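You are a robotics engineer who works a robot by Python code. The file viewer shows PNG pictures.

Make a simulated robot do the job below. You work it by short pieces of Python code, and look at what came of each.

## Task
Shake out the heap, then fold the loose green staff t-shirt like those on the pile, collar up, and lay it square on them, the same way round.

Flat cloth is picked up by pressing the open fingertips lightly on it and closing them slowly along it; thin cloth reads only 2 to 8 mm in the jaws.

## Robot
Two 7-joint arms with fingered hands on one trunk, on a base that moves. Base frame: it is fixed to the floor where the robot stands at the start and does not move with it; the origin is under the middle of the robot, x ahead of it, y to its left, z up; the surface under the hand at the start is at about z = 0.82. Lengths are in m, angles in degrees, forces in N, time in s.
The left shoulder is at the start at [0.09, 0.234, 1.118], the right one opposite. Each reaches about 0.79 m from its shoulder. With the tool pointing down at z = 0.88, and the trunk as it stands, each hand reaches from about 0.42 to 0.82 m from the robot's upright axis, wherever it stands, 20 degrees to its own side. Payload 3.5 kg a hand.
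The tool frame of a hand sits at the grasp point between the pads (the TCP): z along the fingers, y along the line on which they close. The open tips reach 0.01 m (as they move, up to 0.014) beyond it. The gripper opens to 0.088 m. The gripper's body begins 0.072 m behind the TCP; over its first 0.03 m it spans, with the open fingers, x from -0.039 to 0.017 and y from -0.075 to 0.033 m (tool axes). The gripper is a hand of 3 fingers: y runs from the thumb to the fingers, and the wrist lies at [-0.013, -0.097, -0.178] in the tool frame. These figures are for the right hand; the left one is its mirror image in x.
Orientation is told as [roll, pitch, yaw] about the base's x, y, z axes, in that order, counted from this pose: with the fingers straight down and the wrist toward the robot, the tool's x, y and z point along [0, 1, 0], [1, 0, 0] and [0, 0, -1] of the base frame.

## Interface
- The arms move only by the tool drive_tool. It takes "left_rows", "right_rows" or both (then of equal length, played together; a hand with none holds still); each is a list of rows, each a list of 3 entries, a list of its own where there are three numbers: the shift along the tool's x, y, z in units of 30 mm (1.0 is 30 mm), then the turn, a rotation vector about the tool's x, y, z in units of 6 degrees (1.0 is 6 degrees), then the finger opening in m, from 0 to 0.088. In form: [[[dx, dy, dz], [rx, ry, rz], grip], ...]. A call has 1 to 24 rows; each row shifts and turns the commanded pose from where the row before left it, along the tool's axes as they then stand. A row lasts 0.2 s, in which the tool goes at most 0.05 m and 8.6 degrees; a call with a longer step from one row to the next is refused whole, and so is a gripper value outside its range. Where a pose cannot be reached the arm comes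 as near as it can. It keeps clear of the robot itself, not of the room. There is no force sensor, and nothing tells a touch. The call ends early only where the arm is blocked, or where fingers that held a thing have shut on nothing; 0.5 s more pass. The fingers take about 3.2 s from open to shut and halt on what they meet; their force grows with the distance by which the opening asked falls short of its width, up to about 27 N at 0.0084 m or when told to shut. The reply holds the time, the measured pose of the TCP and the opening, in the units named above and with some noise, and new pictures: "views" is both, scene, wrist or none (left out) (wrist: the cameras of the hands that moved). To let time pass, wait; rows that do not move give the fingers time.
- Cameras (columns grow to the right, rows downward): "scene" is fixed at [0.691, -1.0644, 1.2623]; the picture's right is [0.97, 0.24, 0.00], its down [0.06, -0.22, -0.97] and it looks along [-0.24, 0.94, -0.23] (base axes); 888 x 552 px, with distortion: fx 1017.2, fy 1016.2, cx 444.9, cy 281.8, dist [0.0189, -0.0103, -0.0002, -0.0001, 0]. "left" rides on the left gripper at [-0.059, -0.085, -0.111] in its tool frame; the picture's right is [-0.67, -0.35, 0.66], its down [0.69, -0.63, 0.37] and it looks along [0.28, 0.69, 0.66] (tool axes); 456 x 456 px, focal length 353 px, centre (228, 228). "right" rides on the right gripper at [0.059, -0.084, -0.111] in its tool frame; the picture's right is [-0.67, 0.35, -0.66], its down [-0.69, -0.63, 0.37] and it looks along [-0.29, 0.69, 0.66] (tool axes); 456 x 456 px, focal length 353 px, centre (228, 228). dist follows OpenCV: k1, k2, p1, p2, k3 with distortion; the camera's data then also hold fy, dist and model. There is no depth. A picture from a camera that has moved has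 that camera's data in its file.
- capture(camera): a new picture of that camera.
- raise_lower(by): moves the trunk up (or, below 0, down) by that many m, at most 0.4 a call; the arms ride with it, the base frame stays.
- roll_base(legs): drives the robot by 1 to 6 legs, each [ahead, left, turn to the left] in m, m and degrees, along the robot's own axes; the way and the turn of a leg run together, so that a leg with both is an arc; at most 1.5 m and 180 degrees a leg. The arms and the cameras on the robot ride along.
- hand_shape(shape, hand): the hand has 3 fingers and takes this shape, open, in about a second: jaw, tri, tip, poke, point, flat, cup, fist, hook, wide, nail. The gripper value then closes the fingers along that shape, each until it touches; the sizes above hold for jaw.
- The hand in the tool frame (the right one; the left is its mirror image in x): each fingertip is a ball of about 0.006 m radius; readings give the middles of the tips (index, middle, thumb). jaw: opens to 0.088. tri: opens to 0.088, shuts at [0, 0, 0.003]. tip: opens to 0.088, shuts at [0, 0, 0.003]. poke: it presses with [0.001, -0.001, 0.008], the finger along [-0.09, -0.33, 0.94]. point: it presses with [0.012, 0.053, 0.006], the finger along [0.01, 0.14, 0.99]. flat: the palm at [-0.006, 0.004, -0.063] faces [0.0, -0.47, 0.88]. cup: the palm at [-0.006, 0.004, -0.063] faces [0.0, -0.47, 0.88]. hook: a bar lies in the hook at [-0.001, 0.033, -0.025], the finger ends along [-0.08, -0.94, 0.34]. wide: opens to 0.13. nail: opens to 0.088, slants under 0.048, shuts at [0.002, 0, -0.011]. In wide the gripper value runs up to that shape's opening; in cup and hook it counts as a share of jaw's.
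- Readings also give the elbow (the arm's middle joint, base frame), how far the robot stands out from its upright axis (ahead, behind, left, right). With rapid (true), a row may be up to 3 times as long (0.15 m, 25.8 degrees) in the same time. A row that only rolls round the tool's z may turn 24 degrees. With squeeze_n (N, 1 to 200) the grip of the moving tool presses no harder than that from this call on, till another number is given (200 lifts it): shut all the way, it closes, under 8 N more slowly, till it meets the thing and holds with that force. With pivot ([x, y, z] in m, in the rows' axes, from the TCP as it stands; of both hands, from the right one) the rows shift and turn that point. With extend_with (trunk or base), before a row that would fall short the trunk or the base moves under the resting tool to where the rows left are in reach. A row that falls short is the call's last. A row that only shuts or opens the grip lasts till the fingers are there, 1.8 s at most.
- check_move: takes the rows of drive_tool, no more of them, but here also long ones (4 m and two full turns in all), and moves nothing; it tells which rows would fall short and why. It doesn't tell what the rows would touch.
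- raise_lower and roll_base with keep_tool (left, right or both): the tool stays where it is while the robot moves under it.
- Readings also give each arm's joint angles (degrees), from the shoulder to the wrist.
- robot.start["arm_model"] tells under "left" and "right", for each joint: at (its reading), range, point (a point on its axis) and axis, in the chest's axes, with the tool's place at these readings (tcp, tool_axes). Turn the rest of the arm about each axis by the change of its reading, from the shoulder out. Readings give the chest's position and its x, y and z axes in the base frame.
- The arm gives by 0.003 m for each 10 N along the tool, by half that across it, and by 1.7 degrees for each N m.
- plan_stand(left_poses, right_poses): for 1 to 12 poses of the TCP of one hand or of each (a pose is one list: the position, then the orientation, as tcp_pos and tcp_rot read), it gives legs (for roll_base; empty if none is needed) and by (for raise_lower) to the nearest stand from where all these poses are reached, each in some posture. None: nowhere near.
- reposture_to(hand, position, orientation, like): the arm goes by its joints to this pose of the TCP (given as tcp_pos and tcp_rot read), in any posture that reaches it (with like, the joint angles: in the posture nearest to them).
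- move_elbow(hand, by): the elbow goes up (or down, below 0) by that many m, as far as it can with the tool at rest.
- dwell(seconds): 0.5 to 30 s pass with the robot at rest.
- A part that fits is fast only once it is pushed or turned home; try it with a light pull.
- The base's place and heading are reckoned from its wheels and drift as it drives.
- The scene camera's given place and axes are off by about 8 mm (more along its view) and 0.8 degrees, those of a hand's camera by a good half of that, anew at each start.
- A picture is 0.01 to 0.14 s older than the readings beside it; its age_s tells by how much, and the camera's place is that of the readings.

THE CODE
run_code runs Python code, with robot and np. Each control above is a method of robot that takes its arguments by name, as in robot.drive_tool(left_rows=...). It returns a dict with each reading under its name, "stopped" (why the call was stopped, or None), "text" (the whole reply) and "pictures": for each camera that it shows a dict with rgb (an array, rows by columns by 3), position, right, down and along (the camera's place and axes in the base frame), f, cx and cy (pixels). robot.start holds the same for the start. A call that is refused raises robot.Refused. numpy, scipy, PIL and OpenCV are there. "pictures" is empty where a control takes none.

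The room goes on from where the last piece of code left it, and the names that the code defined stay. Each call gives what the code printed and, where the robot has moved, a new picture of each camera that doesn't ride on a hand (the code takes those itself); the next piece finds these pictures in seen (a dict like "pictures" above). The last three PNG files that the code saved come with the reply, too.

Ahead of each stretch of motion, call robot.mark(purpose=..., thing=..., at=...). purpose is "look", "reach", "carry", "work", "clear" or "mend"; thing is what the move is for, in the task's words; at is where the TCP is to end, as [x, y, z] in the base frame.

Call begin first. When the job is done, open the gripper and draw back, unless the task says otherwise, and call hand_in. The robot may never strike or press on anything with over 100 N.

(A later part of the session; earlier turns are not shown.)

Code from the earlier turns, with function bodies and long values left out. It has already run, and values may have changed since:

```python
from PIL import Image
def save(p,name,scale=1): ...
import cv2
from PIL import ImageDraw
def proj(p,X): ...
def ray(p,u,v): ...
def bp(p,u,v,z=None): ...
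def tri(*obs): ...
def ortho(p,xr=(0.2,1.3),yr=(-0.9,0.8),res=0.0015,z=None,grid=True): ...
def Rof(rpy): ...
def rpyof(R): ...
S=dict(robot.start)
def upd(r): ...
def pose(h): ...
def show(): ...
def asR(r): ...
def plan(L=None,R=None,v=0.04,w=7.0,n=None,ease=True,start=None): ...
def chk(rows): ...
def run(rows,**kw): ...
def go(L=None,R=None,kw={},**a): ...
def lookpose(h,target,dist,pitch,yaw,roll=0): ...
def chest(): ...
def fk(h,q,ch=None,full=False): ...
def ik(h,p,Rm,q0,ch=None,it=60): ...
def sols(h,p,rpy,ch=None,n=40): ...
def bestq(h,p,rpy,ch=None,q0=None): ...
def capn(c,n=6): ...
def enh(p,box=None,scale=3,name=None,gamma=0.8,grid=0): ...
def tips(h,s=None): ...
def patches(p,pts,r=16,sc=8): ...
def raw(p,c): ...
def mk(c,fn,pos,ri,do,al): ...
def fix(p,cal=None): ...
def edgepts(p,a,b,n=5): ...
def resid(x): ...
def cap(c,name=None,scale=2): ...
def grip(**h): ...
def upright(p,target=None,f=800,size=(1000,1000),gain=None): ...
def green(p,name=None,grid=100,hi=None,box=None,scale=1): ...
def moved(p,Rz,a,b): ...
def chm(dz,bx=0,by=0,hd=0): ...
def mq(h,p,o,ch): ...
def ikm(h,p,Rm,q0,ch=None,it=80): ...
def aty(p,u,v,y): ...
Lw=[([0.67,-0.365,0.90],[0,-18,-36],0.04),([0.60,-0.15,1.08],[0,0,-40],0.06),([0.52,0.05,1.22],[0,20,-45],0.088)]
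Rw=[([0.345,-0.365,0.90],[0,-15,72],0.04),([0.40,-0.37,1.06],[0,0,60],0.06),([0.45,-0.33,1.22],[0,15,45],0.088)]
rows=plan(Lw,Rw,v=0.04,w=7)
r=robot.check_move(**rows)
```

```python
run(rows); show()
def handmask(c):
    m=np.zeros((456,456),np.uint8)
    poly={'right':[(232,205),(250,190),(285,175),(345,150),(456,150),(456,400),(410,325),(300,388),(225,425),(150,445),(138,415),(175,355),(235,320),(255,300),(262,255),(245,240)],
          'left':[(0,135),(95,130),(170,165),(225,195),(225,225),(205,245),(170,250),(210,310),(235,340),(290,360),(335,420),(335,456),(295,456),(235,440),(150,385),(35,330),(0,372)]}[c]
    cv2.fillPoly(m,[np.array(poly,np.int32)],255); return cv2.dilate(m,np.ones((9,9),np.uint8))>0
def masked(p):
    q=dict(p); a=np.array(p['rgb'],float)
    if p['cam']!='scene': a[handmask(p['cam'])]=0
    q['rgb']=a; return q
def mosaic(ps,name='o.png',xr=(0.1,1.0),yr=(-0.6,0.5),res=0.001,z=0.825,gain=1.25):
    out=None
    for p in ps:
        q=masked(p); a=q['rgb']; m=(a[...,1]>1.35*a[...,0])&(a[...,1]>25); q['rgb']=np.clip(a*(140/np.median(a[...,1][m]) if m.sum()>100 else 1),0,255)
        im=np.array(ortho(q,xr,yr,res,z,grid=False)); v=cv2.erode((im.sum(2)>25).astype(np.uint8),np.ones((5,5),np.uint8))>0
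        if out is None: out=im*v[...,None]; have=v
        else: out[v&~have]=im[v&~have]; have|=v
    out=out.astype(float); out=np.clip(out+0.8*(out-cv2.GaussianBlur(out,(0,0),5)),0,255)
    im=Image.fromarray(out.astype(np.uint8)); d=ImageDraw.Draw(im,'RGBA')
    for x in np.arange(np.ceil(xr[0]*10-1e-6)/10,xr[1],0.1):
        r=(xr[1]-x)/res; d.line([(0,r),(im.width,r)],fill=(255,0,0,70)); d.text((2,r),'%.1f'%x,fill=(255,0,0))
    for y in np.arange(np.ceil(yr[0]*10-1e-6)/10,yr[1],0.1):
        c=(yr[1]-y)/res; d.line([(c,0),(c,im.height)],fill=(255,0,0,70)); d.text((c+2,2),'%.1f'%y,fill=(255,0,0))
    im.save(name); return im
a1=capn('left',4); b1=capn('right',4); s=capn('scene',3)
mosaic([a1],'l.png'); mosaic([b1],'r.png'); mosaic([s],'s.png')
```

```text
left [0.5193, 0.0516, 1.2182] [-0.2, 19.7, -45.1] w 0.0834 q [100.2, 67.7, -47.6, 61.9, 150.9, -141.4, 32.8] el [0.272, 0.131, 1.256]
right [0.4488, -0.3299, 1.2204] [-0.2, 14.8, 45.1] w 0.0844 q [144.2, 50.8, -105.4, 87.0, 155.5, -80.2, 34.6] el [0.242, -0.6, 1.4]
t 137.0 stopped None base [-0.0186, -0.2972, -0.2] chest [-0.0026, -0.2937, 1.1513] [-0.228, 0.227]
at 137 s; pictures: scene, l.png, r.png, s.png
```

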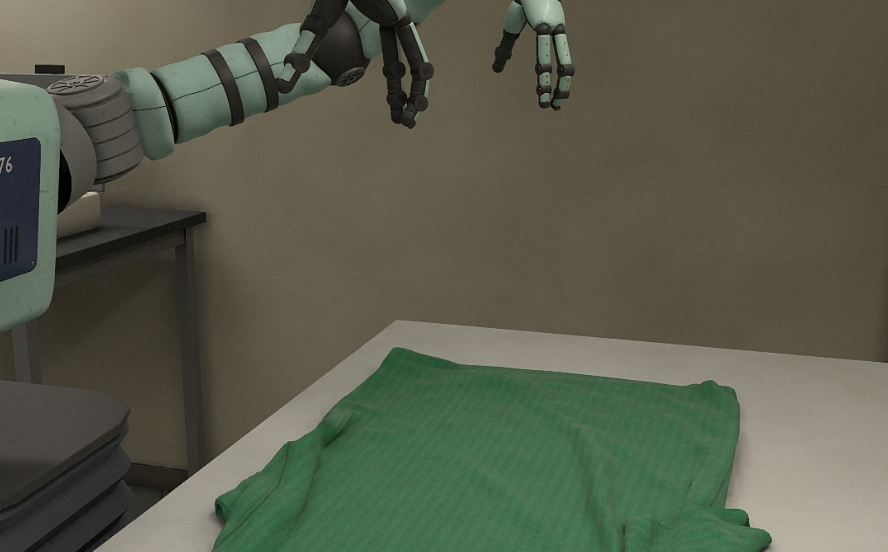

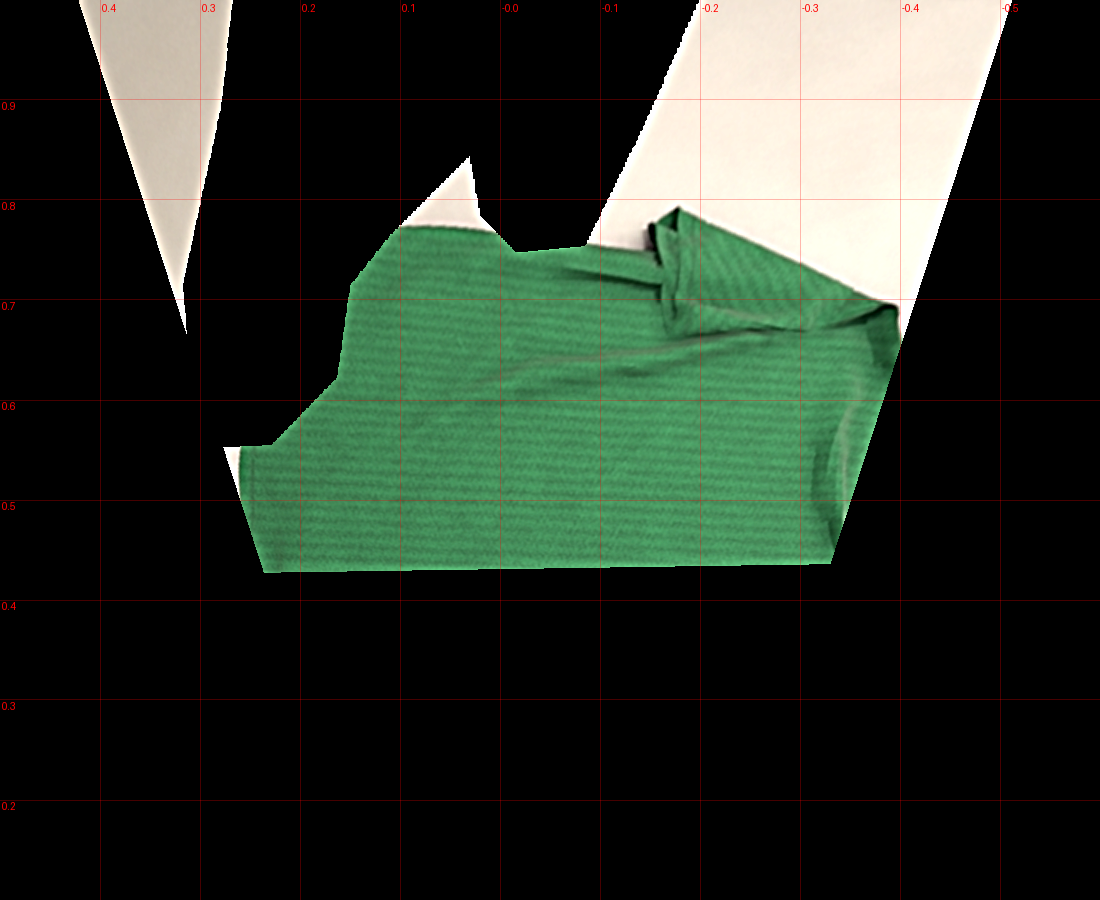

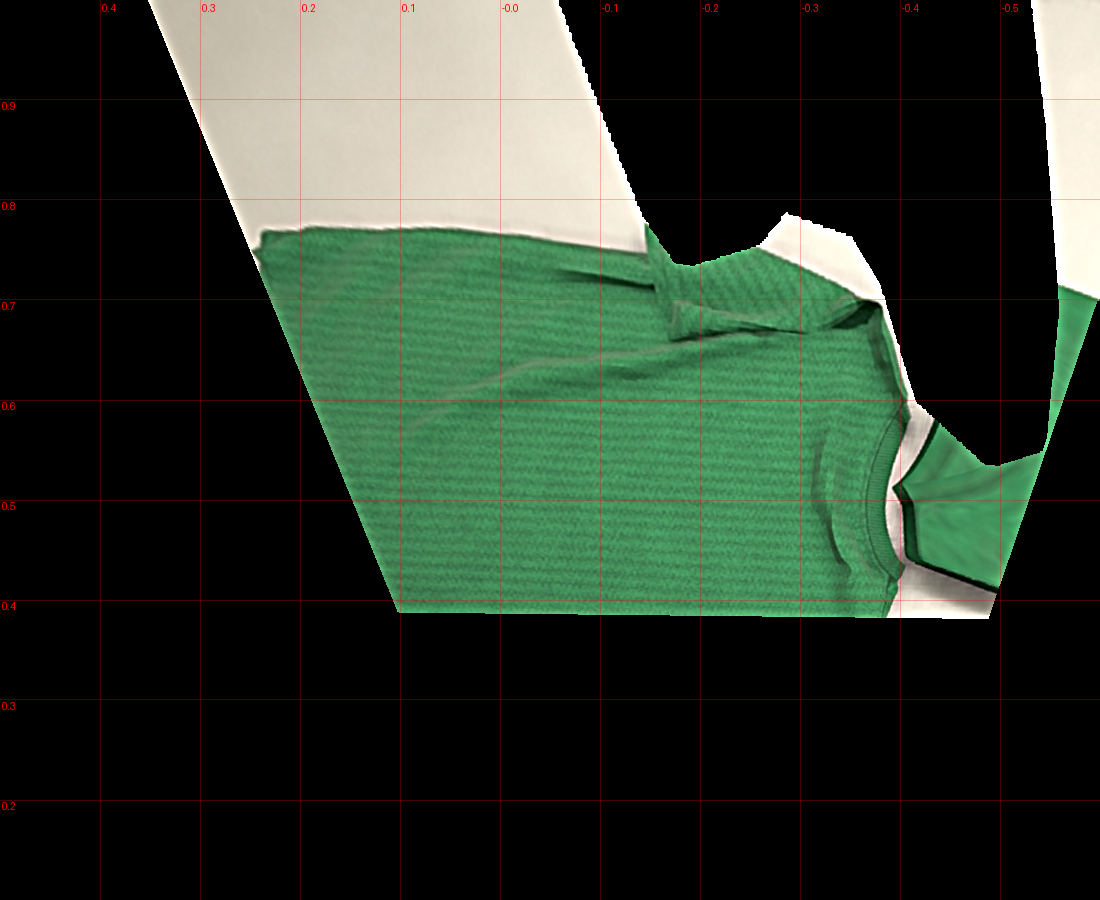

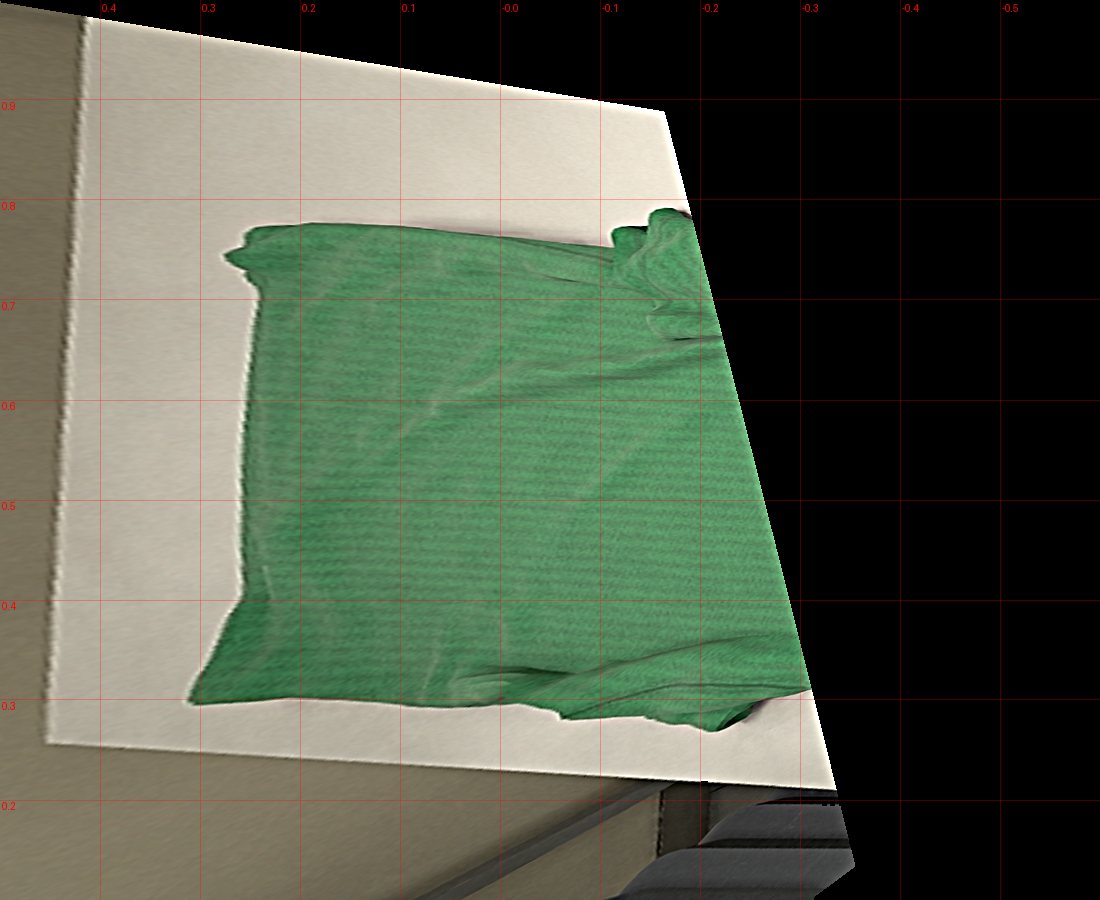

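```python
green(a1,'l.png',grid=20,box=(250,40,456,240),scale=5)
robot.mark(purpose="reach",thing="far sleeve and hem corner of the loose green t-shirt",at=[0.77,-0.2,0.83])
r=upd(robot.roll_base(legs=[[0.012,0.29,0]])); show()
a2=capn('left',4); b2=capn('right',4)
mosaic([a2,b2,b1,a1],'o.png')
print(S['left_fingertips'],S['right_fingertips'])
```

```text
left [0.5304, 0.3394, 1.2175] [-0.3, 19.6, -45.0] w 0.0834 q [100.2, 67.7, -47.6, 61.9, 150.9, -141.4, 32.7] el [0.283, 0.416, 1.256]
right [0.4607, -0.0425, 1.2205] [-0.3, 14.9, 45.2] w 0.0844 q [144.2, 50.8, -105.4, 86.9, 155.5, -80.2, 34.6] el [0.254, -0.315, 1.4]
t 139.5 stopped None base [-0.0059, -0.0112, 0.2] chest [0.0091, -0.0074, 1.1513] [-0.228, 0.226]
[[-0.006, 0.0499, 0.0022], [0.0095, 0.05, 0.0027], [0.0002, -0.0503, 0.0009]] [[0.0052, 0.0492, 0.0021], [-0.0092, 0.0497, 0.0031], [0.0003, -0.0497, 0.0005]]
at 139 s; pictures: scene, l.png, o.png
```

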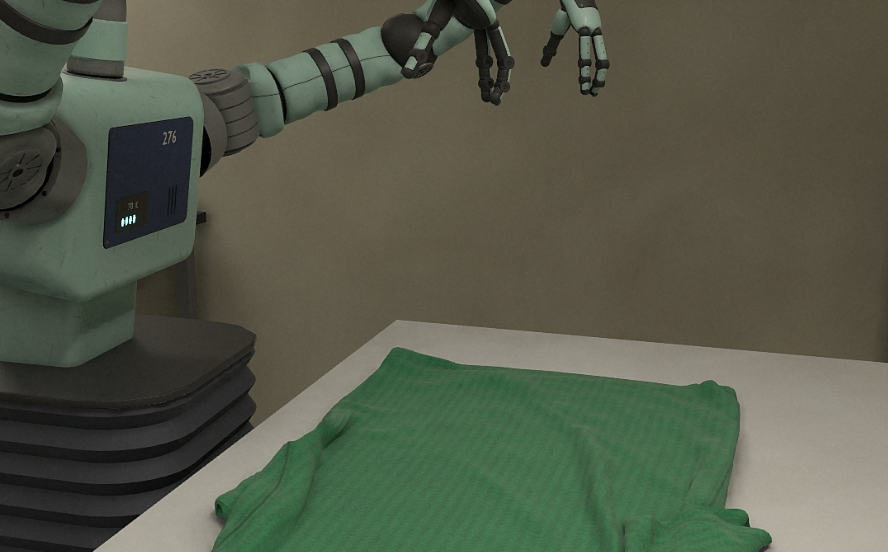

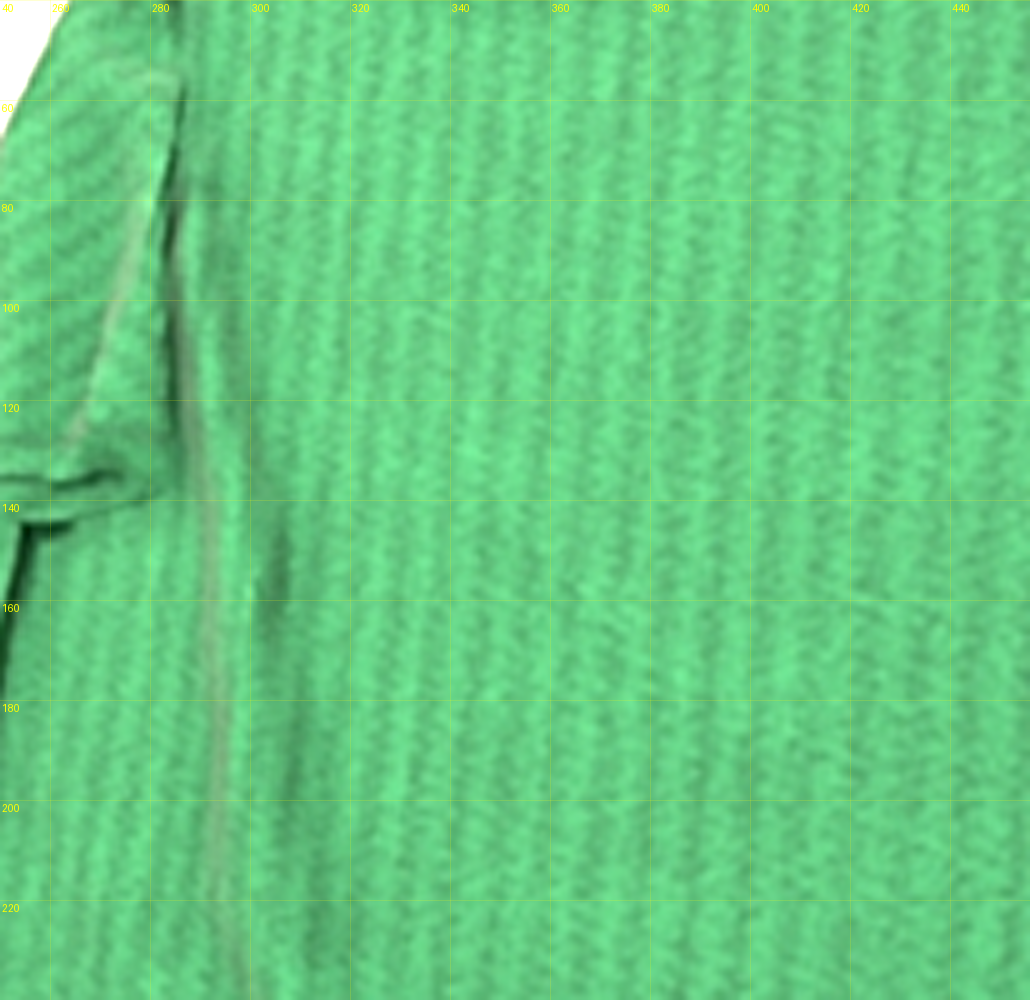

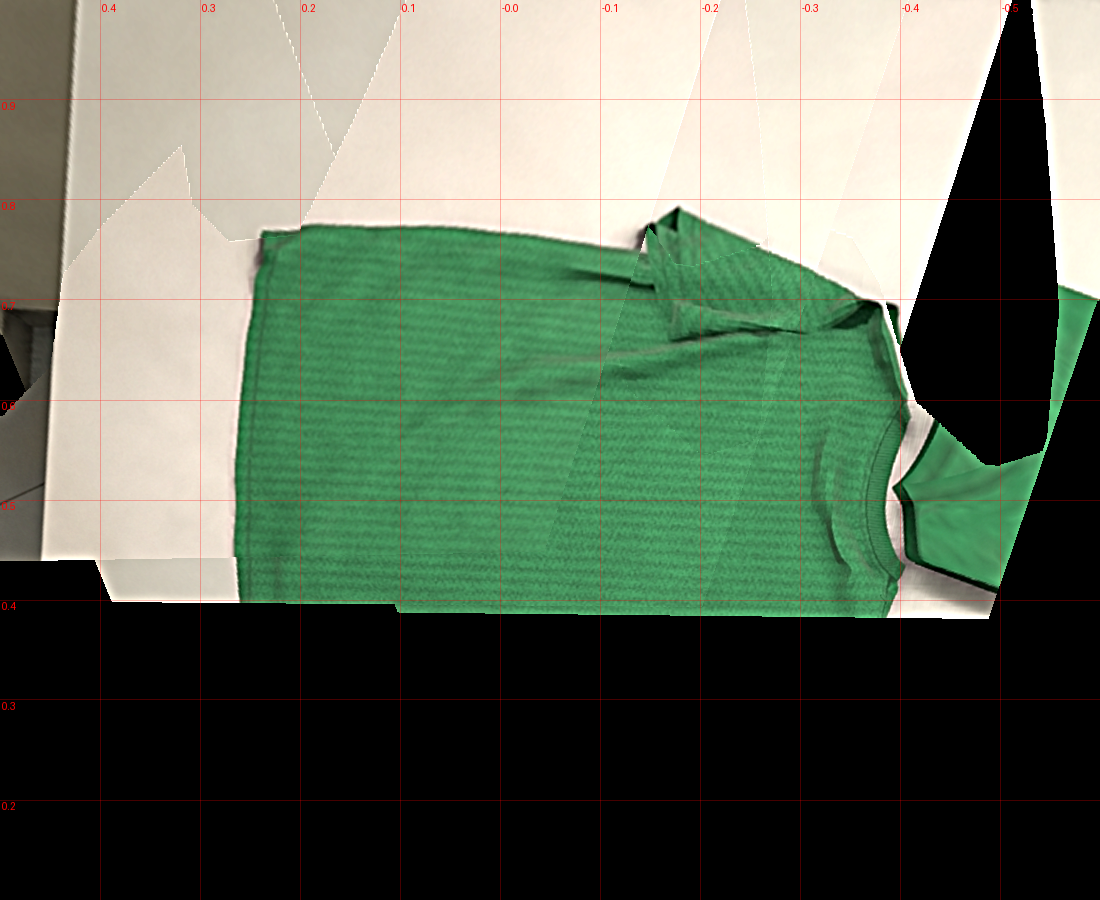

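```python
Lw=[([0.735,0.215,0.92],[0,-8,-5],0.042)]
Rw=[([0.745,-0.225,0.93],[0,-10,5],0.042)]
rows=plan(Lw,Rw,v=0.04,w=7); r=robot.check_move(**rows); print(r['text'].split('\n')[0:1])
if 'every row' in r['text']:
    run(rows); show(); print(S['left_fingertips'],S['right_fingertips'])
    a3=capn('left',4); b3=capn('right',4); green(a3,'l.png',grid=40,scale=2); green(b3,'r.png',grid=40,scale=2)
```

```text
['every row is in reach']
left [0.7356, 0.2128, 0.9199] [0.3, -8.1, -5.0] w 0.0405 q [71.5, 36.9, -43.1, 53.7, 63.0, -61.6, 40.3] el [0.339, 0.326, 1.074]
right [0.7461, -0.2267, 0.9293] [0.3, -10.0, 4.7] w 0.042 q [100.4, 40.8, -115.3, 51.5, 99.7, -26.7, 47.4] el [0.358, -0.325, 1.193]
t 143.0 stopped None base [-0.0059, -0.0113, 0.2] chest [0.0109, -0.0103, 1.1503] [-0.228, 0.226]
[[-0.0049, 0.0265, 0.0027], [0.01, 0.0275, 0.0022], [0.0003, -0.0278, 0.003]] [[0.0047, 0.0266, 0.0037], [-0.0092, 0.0278, 0.0026], [0.0001, -0.0287, 0.0026]]
at 143 s; pictures: scene, l.png, r.png
```

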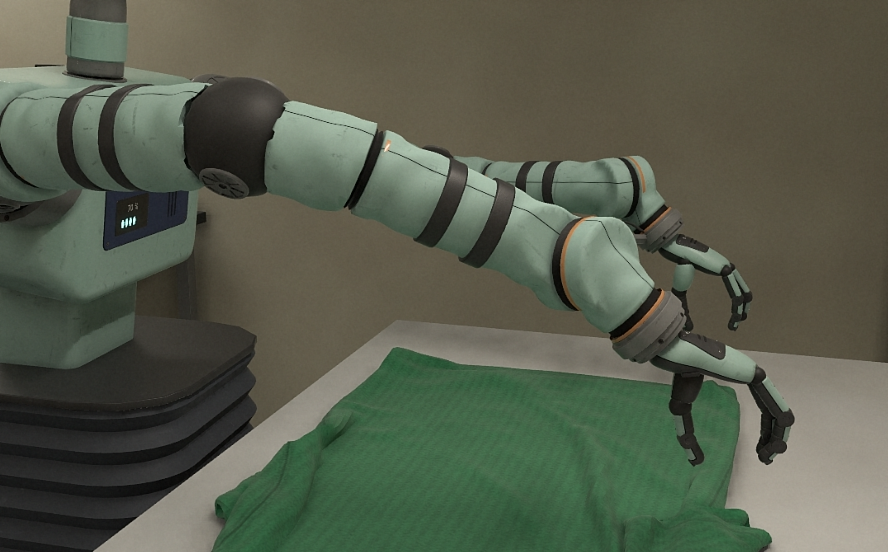

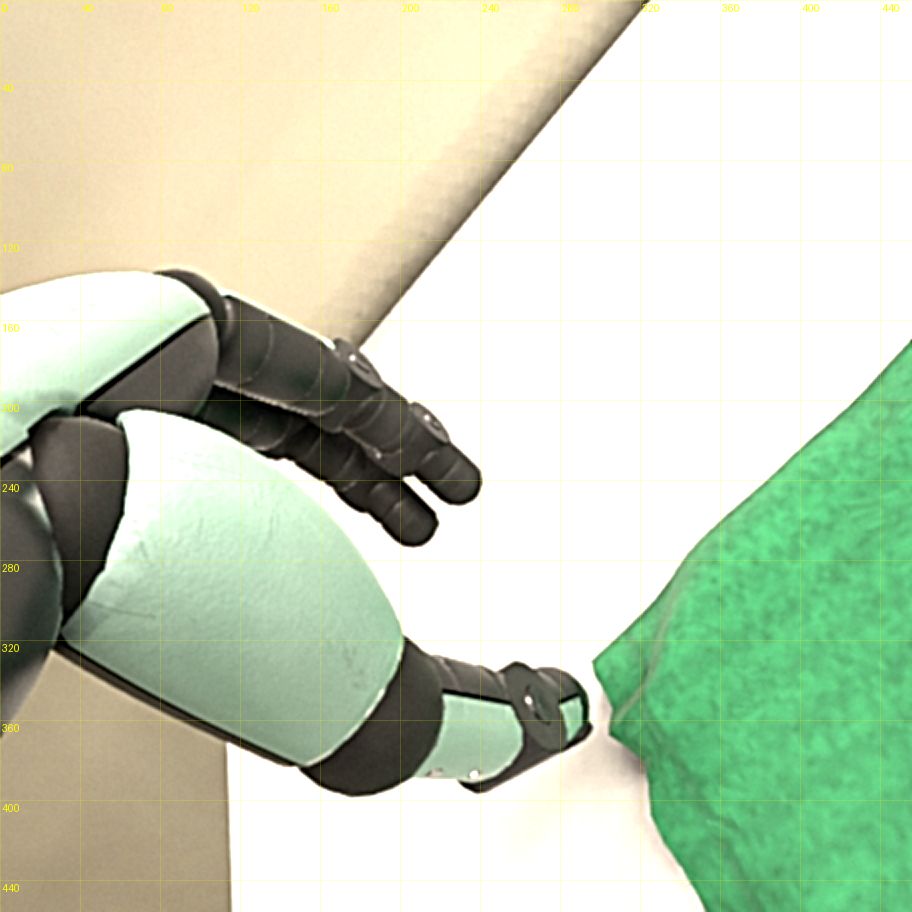

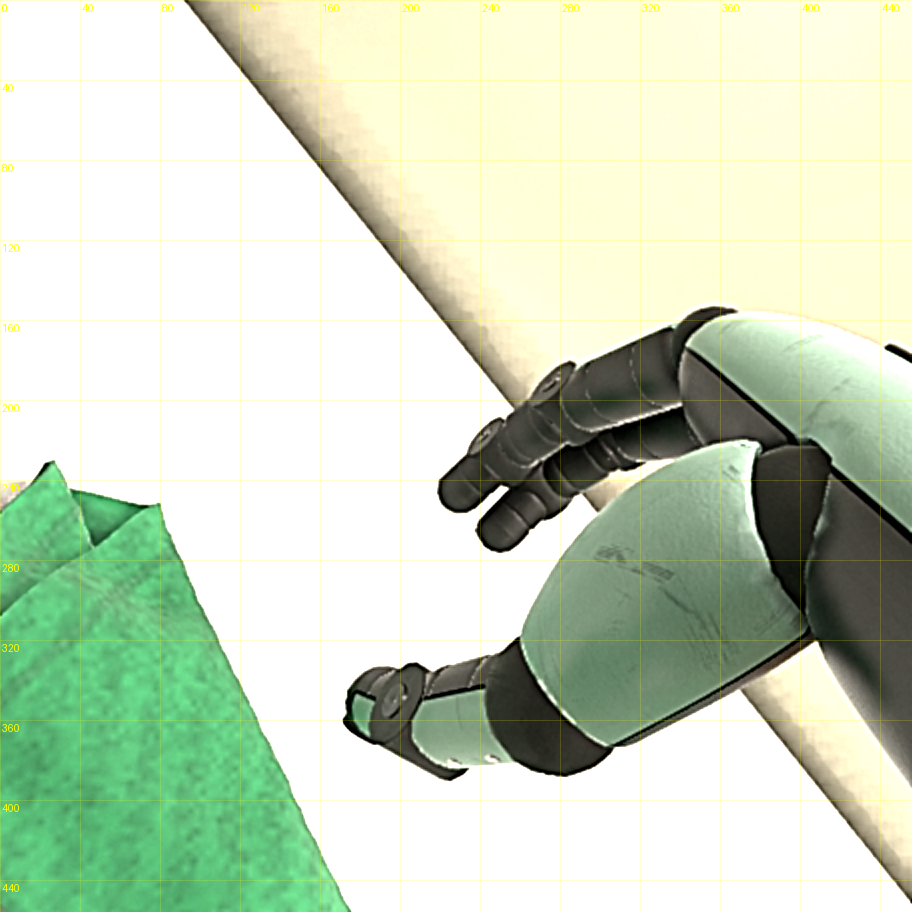

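```python
mosaic([a1],'l.png',xr=(0.62,0.84),yr=(-0.42,-0.08),res=0.0003,z=0.83)
s=capn('scene',6)
green(s,'s.png',grid=20,box=(600,470,800,552),scale=6)
mosaic([a3,b3],'o.png',xr=(0.66,0.86),yr=(-0.3,0.3),res=0.0005,z=0.825)
T1=proj(a1,[0.792,-0.178,0.825]); print(T1)
print(tri((b3,80,252),(a1,*T1)))
print(tri((b3,27,231),(a1,*proj(a1,[0.776,-0.15,0.825]))))
print(bp(a3,297,331,0.825),bp(a3,305,367,0.84))
```

```text
[216.134 139.084]
(array([ 0.788, -0.175,  0.833]), [0.0007442844361990272, 0.0007442844361991168])
(array([ 0.771, -0.147,  0.834]), [0.0009852393509493292, 0.000985239350949421])
[0.774 0.237 0.825] [0.744 0.239 0.84 ]
at 143 s; pictures: l.png, s.png, o.png
```

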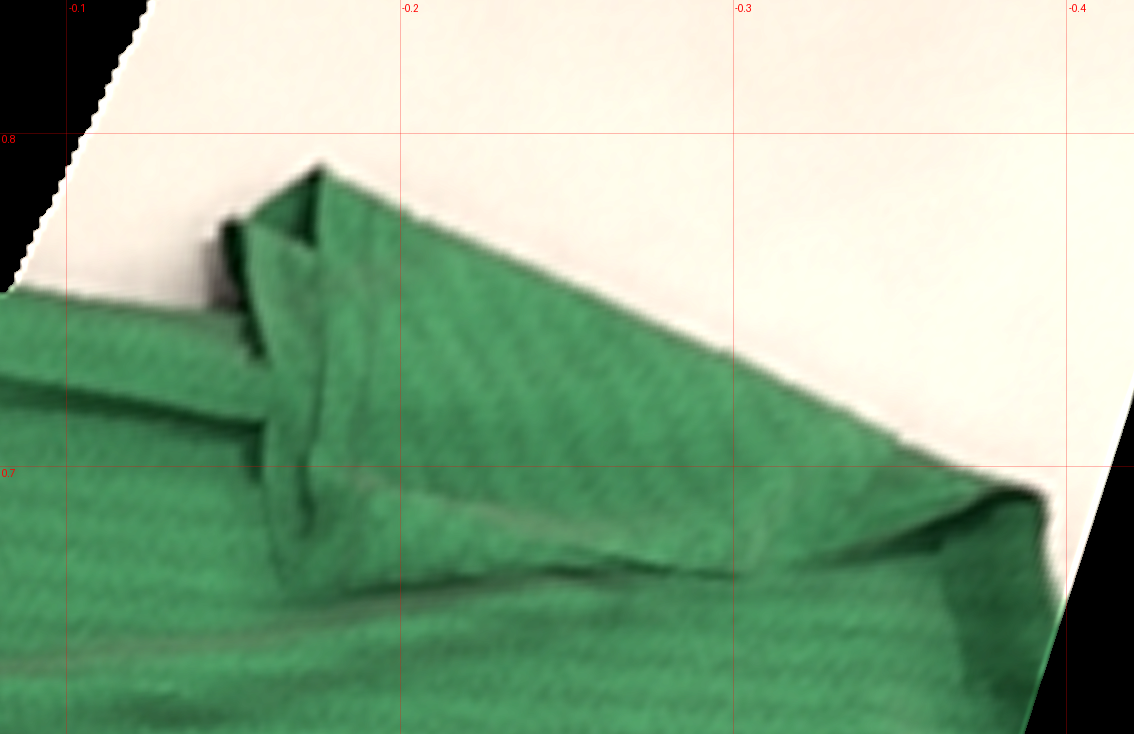

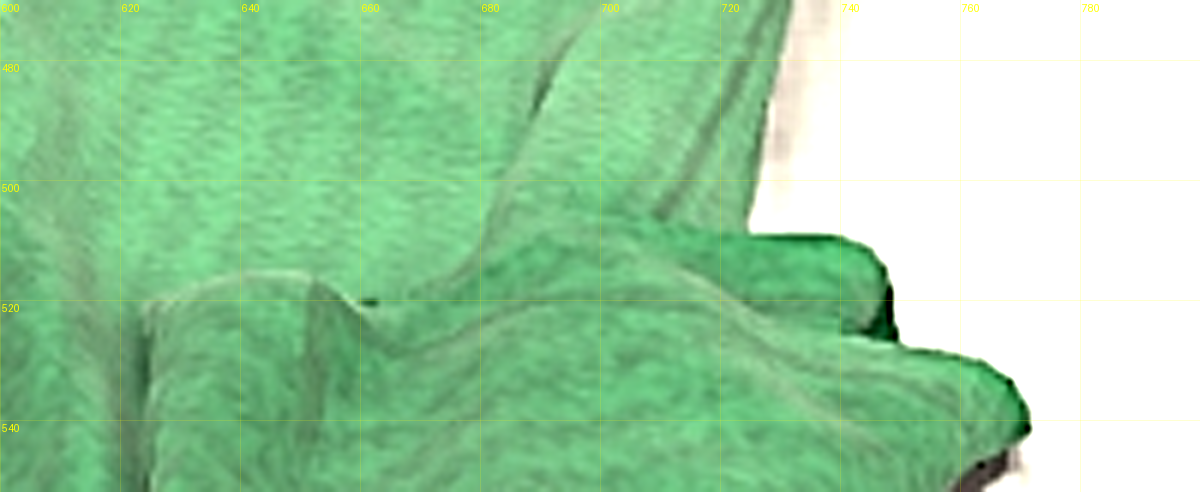

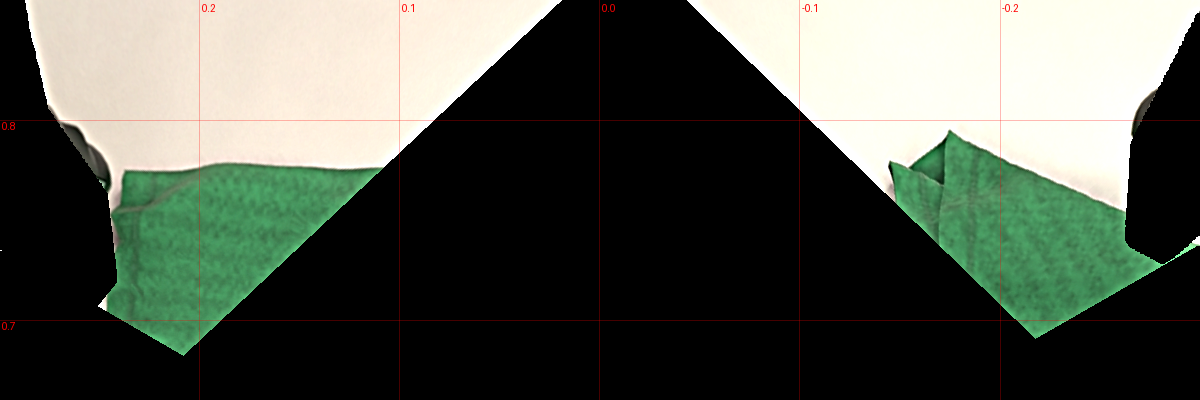

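```python
gl=np.array([0.760,0.217,0.829]); gr=np.array([0.778,-0.200,0.829]); ol=[0,0,0]; orr=[0,0,-12]
rows=plan([(gl+[0,0,0.025],ol,0.04),(gl,ol,0.04)],[(gr+[0,0,0.025],orr,0.035),(gr,orr,0.035)],v=0.022,w=5); r=robot.check_move(**rows); print(r['text'].split('\n')[0:1])
if 'every row' in r['text']:
    robot.mark(purpose="reach",thing="far sleeve and hem corner of the loose green t-shirt",at=gr.tolist())
    run(rows); show(); print(tips('left'),tips('right'))
    a4=capn('left',2); b4=capn('right',2); Image.fromarray(np.hstack([np.array(enh(a4,(130,180,400,450),2.8)),np.array(enh(b4,(60,180,330,450),2.8))])).save('l.png')
```

```text
['left hand would fall short: row 4, 5, 6 (row 4: the arm is stretched; short by 0.01 m and 1.0 degrees; the last pose is in reach with the trunk moved by -0.15 m; with extend_with the robot looks for a place from which the rows are in reach)']
at 143 s; pictures: scene
```

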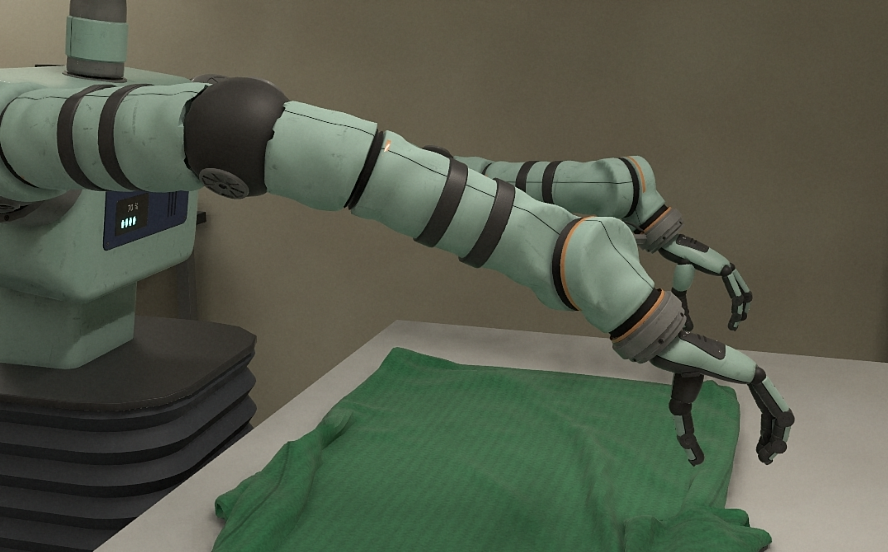

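```python
robot.mark(purpose="reach",thing="far sleeve and hem corner of the loose green t-shirt",at=gr.tolist())
r=upd(robot.raise_lower(by=-0.11,keep_tool='both')); show()
rows=plan([(gl+[0,0,0.025],ol,0.04),(gl,ol,0.04)],[(gr+[0,0,0.025],orr,0.035),(gr,orr,0.035)],v=0.022,w=5); r=robot.check_move(**rows); print(r['text'].split('\n')[0:1])
def both(name='l.png',n=2):
    a=capn('left',n); b=capn('right',n); Image.fromarray(np.hstack([np.array(enh(a,(130,150,436,456),2.4)),np.array(enh(b,(20,150,326,456),2.4))])).save(name); return a,b
if 'every row' in r['text']:
    run(rows); show(); print(tips('left'),tips('right')); a4,b4=both()
```

```text
left [0.7342, 0.2125, 0.9217] [0.3, -8.2, -5.0] w 0.0405 q [83.1, 50.3, -36.5, 76.1, 74.5, -86.1, 55.2] el [0.376, 0.371, 0.99]
right [0.7446, -0.2257, 0.9313] [0.3, -10.1, 4.7] w 0.042 q [128.5, 57.2, -120.0, 74.5, 99.5, -37.4, 58.0] el [0.362, -0.366, 1.167]
t 145.4 stopped None base [-0.0059, -0.0113, 0.2] chest [0.0573, -0.0102, 1.0312] [-0.118, 0.336]
['every row is in reach']
left [0.7597, 0.2169, 0.831] [-0.2, 0.3, -0.1] w 0.0391 q [83.6, 40.4, -39.7, 55.4, 70.8, -80.1, 49.1] el [0.393, 0.325, 0.969]
right [0.7778, -0.1999, 0.8314] [-0.1, 0.1, -11.6] w 0.034 q [114.4, 35.9, -116.9, 44.5, 112.8, -51.5, 64.0] el [0.413, -0.279, 1.083]
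t 147.2 stopped None base [-0.0059, -0.0113, 0.2] chest [0.0553, -0.0101, 1.0318] [-0.118, 0.336]
[[0.786 0.212 0.828]
 [0.786 0.227 0.828]
 [0.735 0.216 0.828]] [[ 0.801 -0.199  0.828]
 [ 0.799 -0.214  0.827]
 [ 0.755 -0.195  0.829]]
at 147 s; pictures: scene, l.png
```

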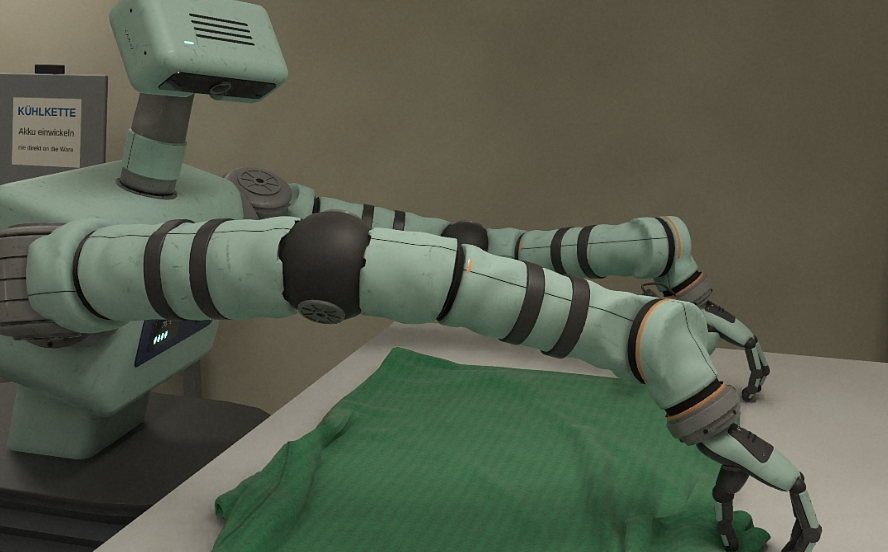

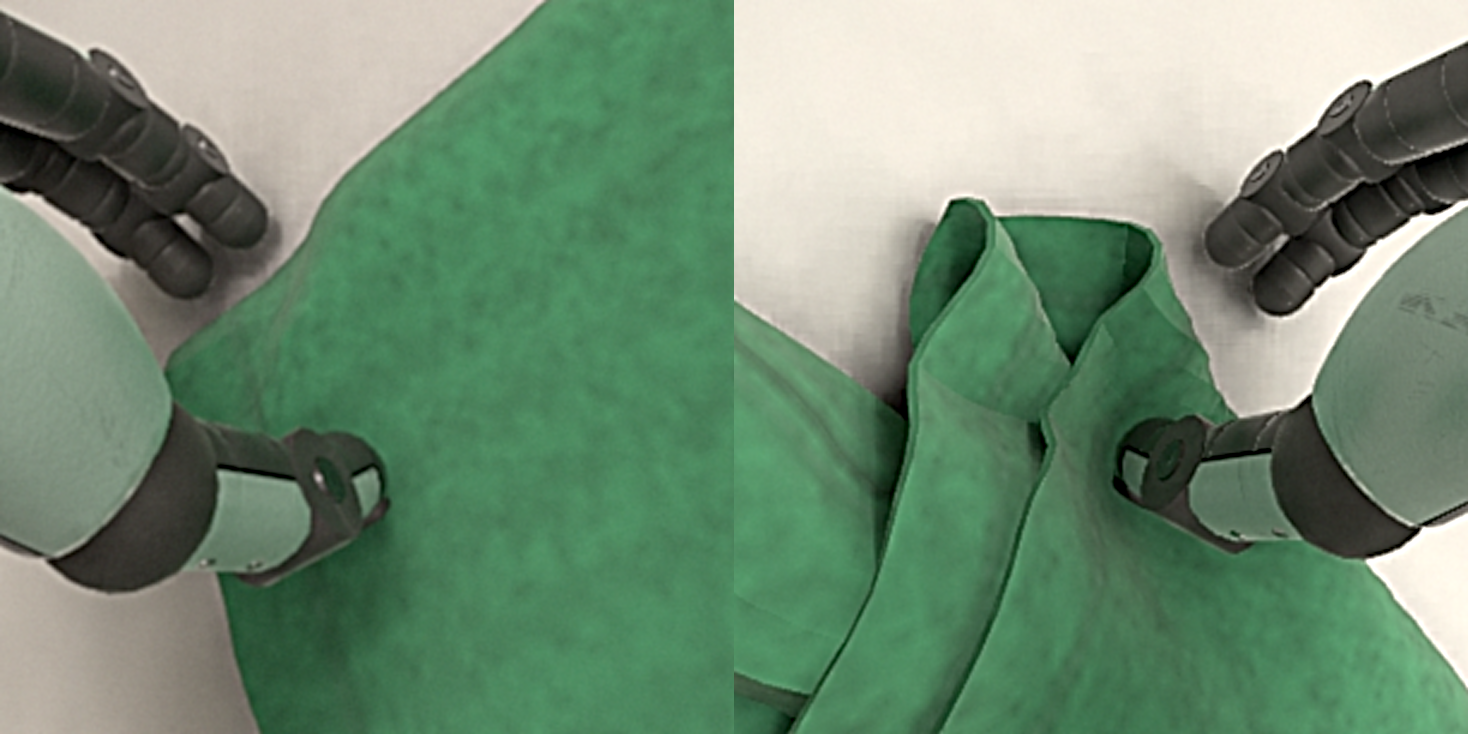

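```python
def row(d=(0,0,0),r=(0,0,0),g=0.0): return [[x/0.03 for x in d],[x/6 for x in r],g]
L=[row((0,0,0.002),g=0.04)]+[row((0,-0.0018,0)) for _ in range(7)]+[row()]*2
R=[row((0,0,0.002),g=0.035)]+[row((0,-0.0012,0)) for _ in range(6)]+[row()]*3
run(dict(left_rows=L,right_rows=R)); show(); print(tips('left'),tips('right')); a4,b4=both()
```

```text
left [0.7463, 0.2164, 0.831] [-0.2, 0.3, 0.0] w 0.0 q [81.6, 42.5, -39.4, 61.3, 71.4, -82.5, 52.7] el [0.387, 0.338, 0.962]
right [0.7697, -0.198, 0.8305] [-0.1, 0.1, -11.6] w 0.0 q [116.7, 36.8, -120.8, 48.7, 113.2, -49.4, 66.6] el [0.411, -0.282, 1.093]
t 149.7 stopped None base [-0.006, -0.0113, 0.2] chest [0.0542, -0.01, 1.0308] [-0.118, 0.336]
[[0.748 0.212 0.828]
 [0.747 0.224 0.828]
 [0.735 0.218 0.828]] [[ 0.771 -0.193  0.827]
 [ 0.763 -0.206  0.829]
 [ 0.759 -0.196  0.829]]
at 151 s; pictures: scene, l.png
```

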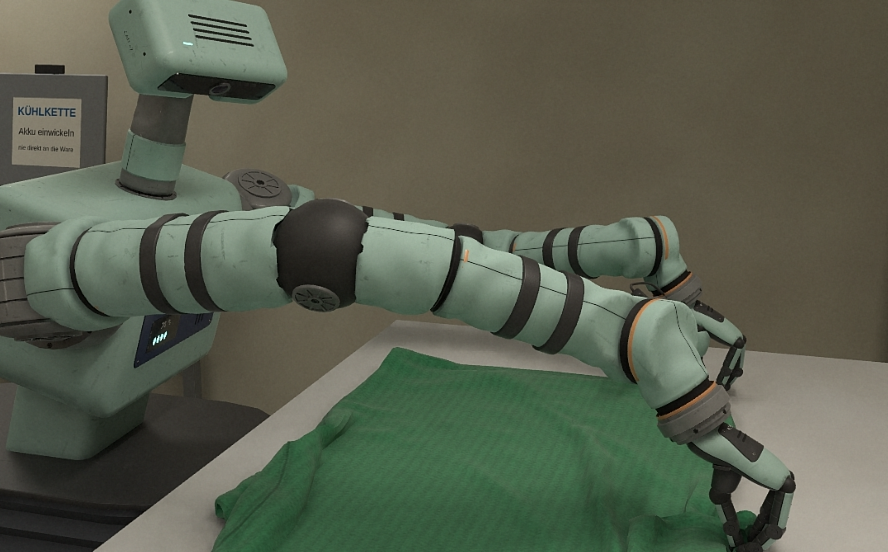

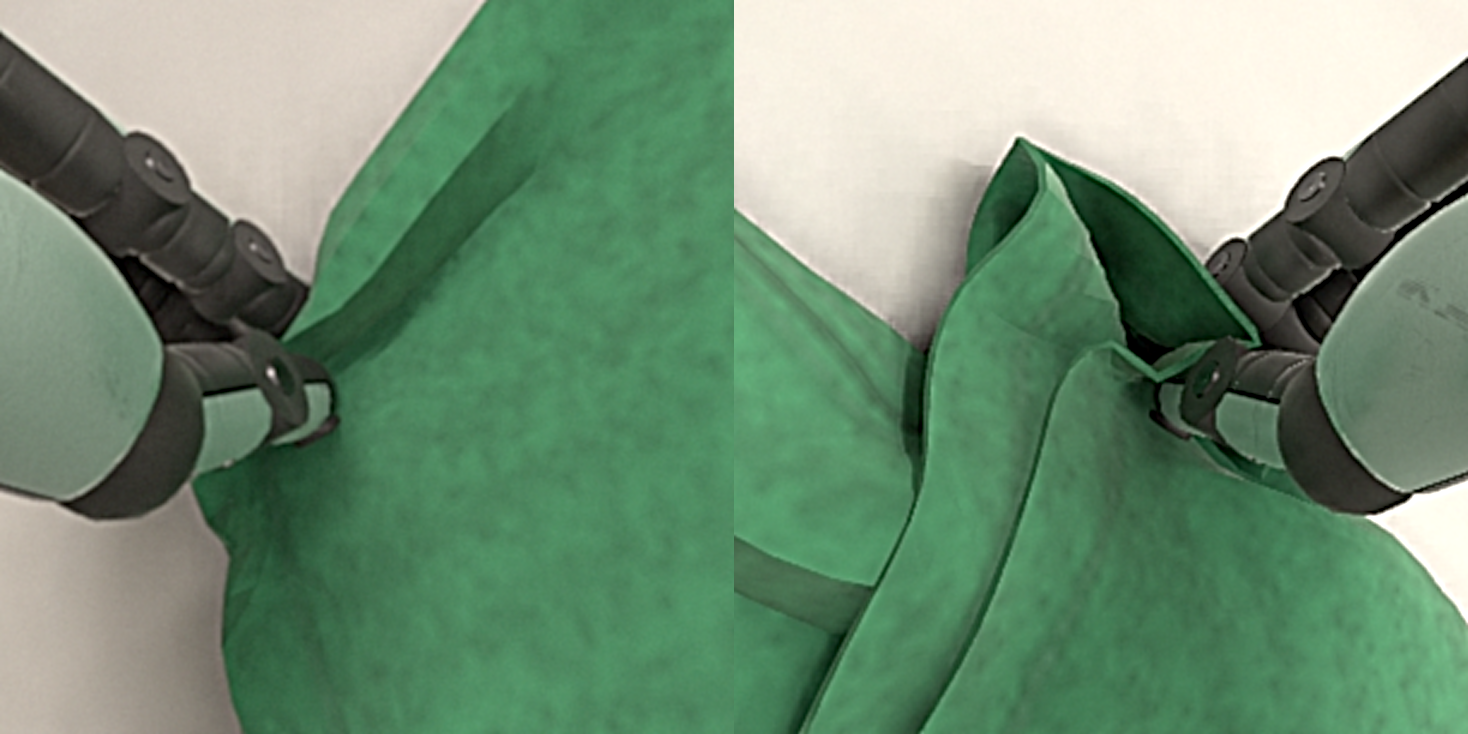

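```python
def cmd(dz_l=0,dz_r=0): return {'left':(pose('left')[0]-[0,0,dz_l],pose('left')[1]),'right':(pose('right')[0]-[0,0,dz_r],pose('right')[1])}
Lw=[([0.735,0.218,0.868],[0,-3,0],0),([0.685,0.221,0.897],[0,-10,0],0)]
Rw=[([0.76,-0.207,0.935],[0,-3,-8],0),([0.68,-0.215,1.005],[0,-10,0],0)]
rows=plan(Lw,Rw,v=0.025,w=5,start=cmd(0.004,0.0035)); r=robot.check_move(**rows); print(r['text'].split('\n')[0:1])
if 'every row' in r['text']:
    robot.mark(purpose="work",thing="far side of the loose green t-shirt (fold it in)",at=[0.44,-0.21,0.85])
    run(rows); show(); a4,b4=both()
```

```text
['every row is in reach']
left [0.686, 0.223, 0.8959] [-0.1, -10.1, -0.3] w 0.0 q [73.9, 57.2, -36.0, 94.1, 70.9, -89.0, 70.4] el [0.344, 0.411, 0.969]
right [0.6809, -0.215, 1.0033] [0.1, -9.8, -0.3] w 0.0 q [144.2, 64.0, -124.1, 91.0, 99.2, -50.1, 74.8] el [0.315, -0.384, 1.2229]
t 154.7 stopped None base [-0.0059, -0.0113, 0.2] chest [0.0574, -0.0101, 1.031] [-0.118, 0.336]
at 155 s; pictures: scene, l.png
```

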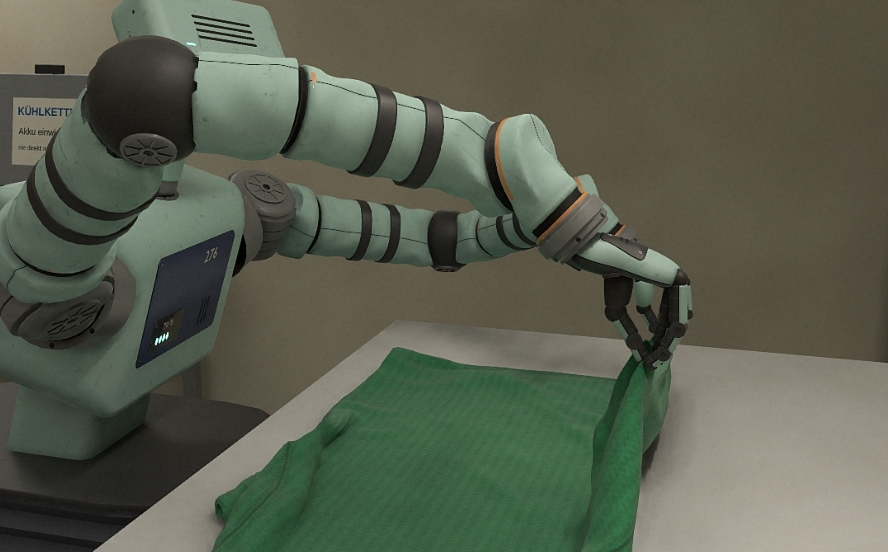

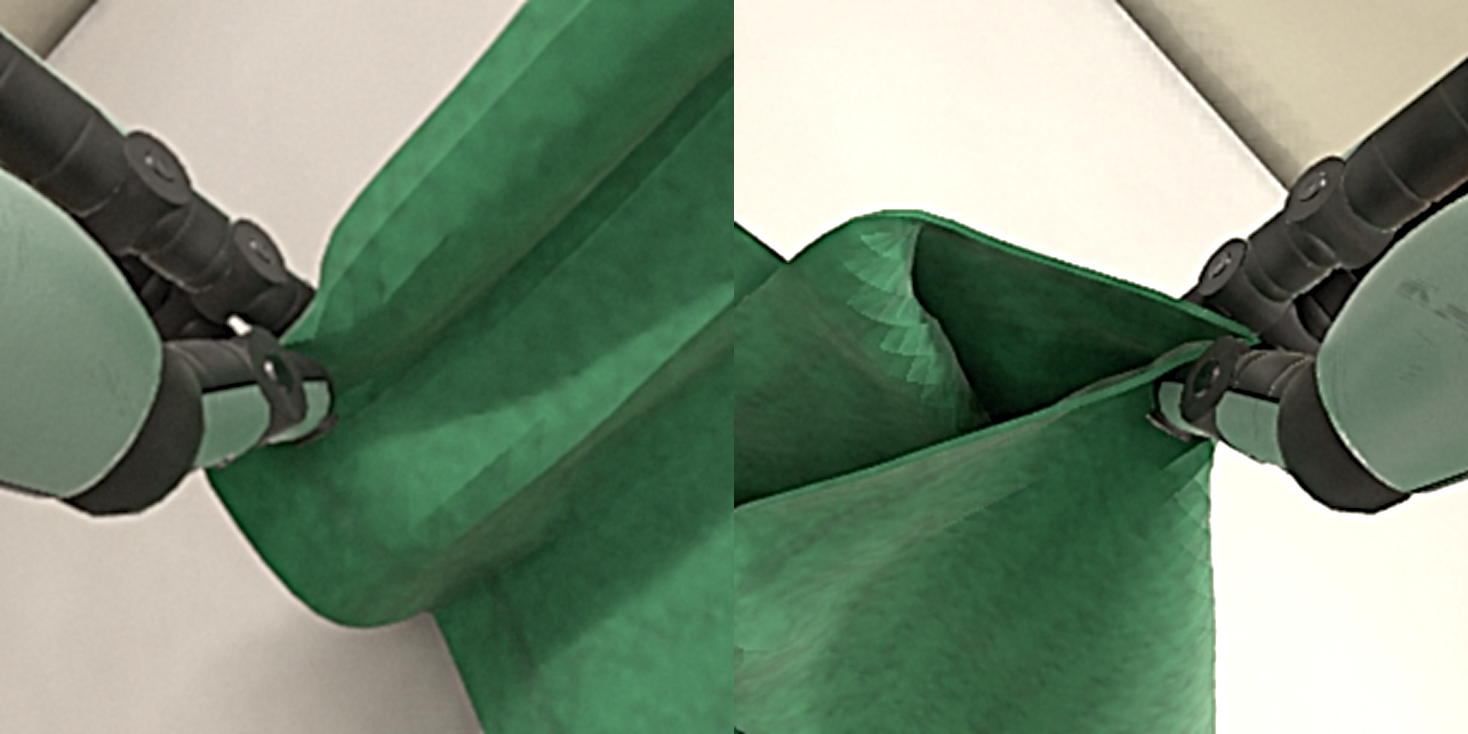

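```python
Lw=[([0.635,0.224,0.885],[0,-22,0],0),([0.596,0.225,0.85],[0,-35,0],0)]
for oR in([0,-25,10],[0,-15,15],[0,-5,20]):
    Rw=[([0.57,-0.215,0.955],[0,-15,5],0),([0.46,-0.21,0.858],oR,0)]
    rows=plan(Lw,Rw,v=0.025,w=5); r=robot.check_move(**rows); print(oR,r['text'].split('\n')[0:1])
    if 'every row' in r['text']: break
if 'every row' in r['text']:
    run(rows); show(); a4,b4=both(); s=capn('scene',2); mosaic([s,b4,a4],'o.png')
```

```text
[0, -25, 10] ['right hand would fall short: row 10, 11, 12 (row 10: joint 4 at its end (1 is at the shoulder); short by 0.022 m and 2.0 degrees; the last pose is in reach with the trunk moved by 0.05 m; with extend_with the robot looks for a place from which the rows are in reach)']
[0, -15, 15] ['right hand would fall short: row 11, 12 (row 11: joint 3, 4 at its end (1 is at the shoulder); short by 0.016 m and 1.0 degrees; another posture of the arm reaches the last pose; with extend_with the robot looks for a place from which the rows are in reach)']
[0, -5, 20] ['every row is in reach']
left [0.5957, 0.2251, 0.85] [0.4, -34.7, 0.0] w 0.0 q [44.5, 64.3, -32.4, 126.6, 26.3, -77.8, 92.0] el [0.247, 0.469, 0.907]
right [0.4596, -0.2107, 0.8573] [-0.2, -5.0, 20.1] w 0.0 q [131.7, 90.7, -123.4, 142.7, 58.7, -52.0, 93.5] el [0.242, -0.493, 1.155]
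t 158.0 stopped None base [-0.0059, -0.0113, 0.2] chest [0.056, -0.0103, 1.0314] [-0.118, 0.336]
at 158 s; pictures: scene, l.png, o.png
```

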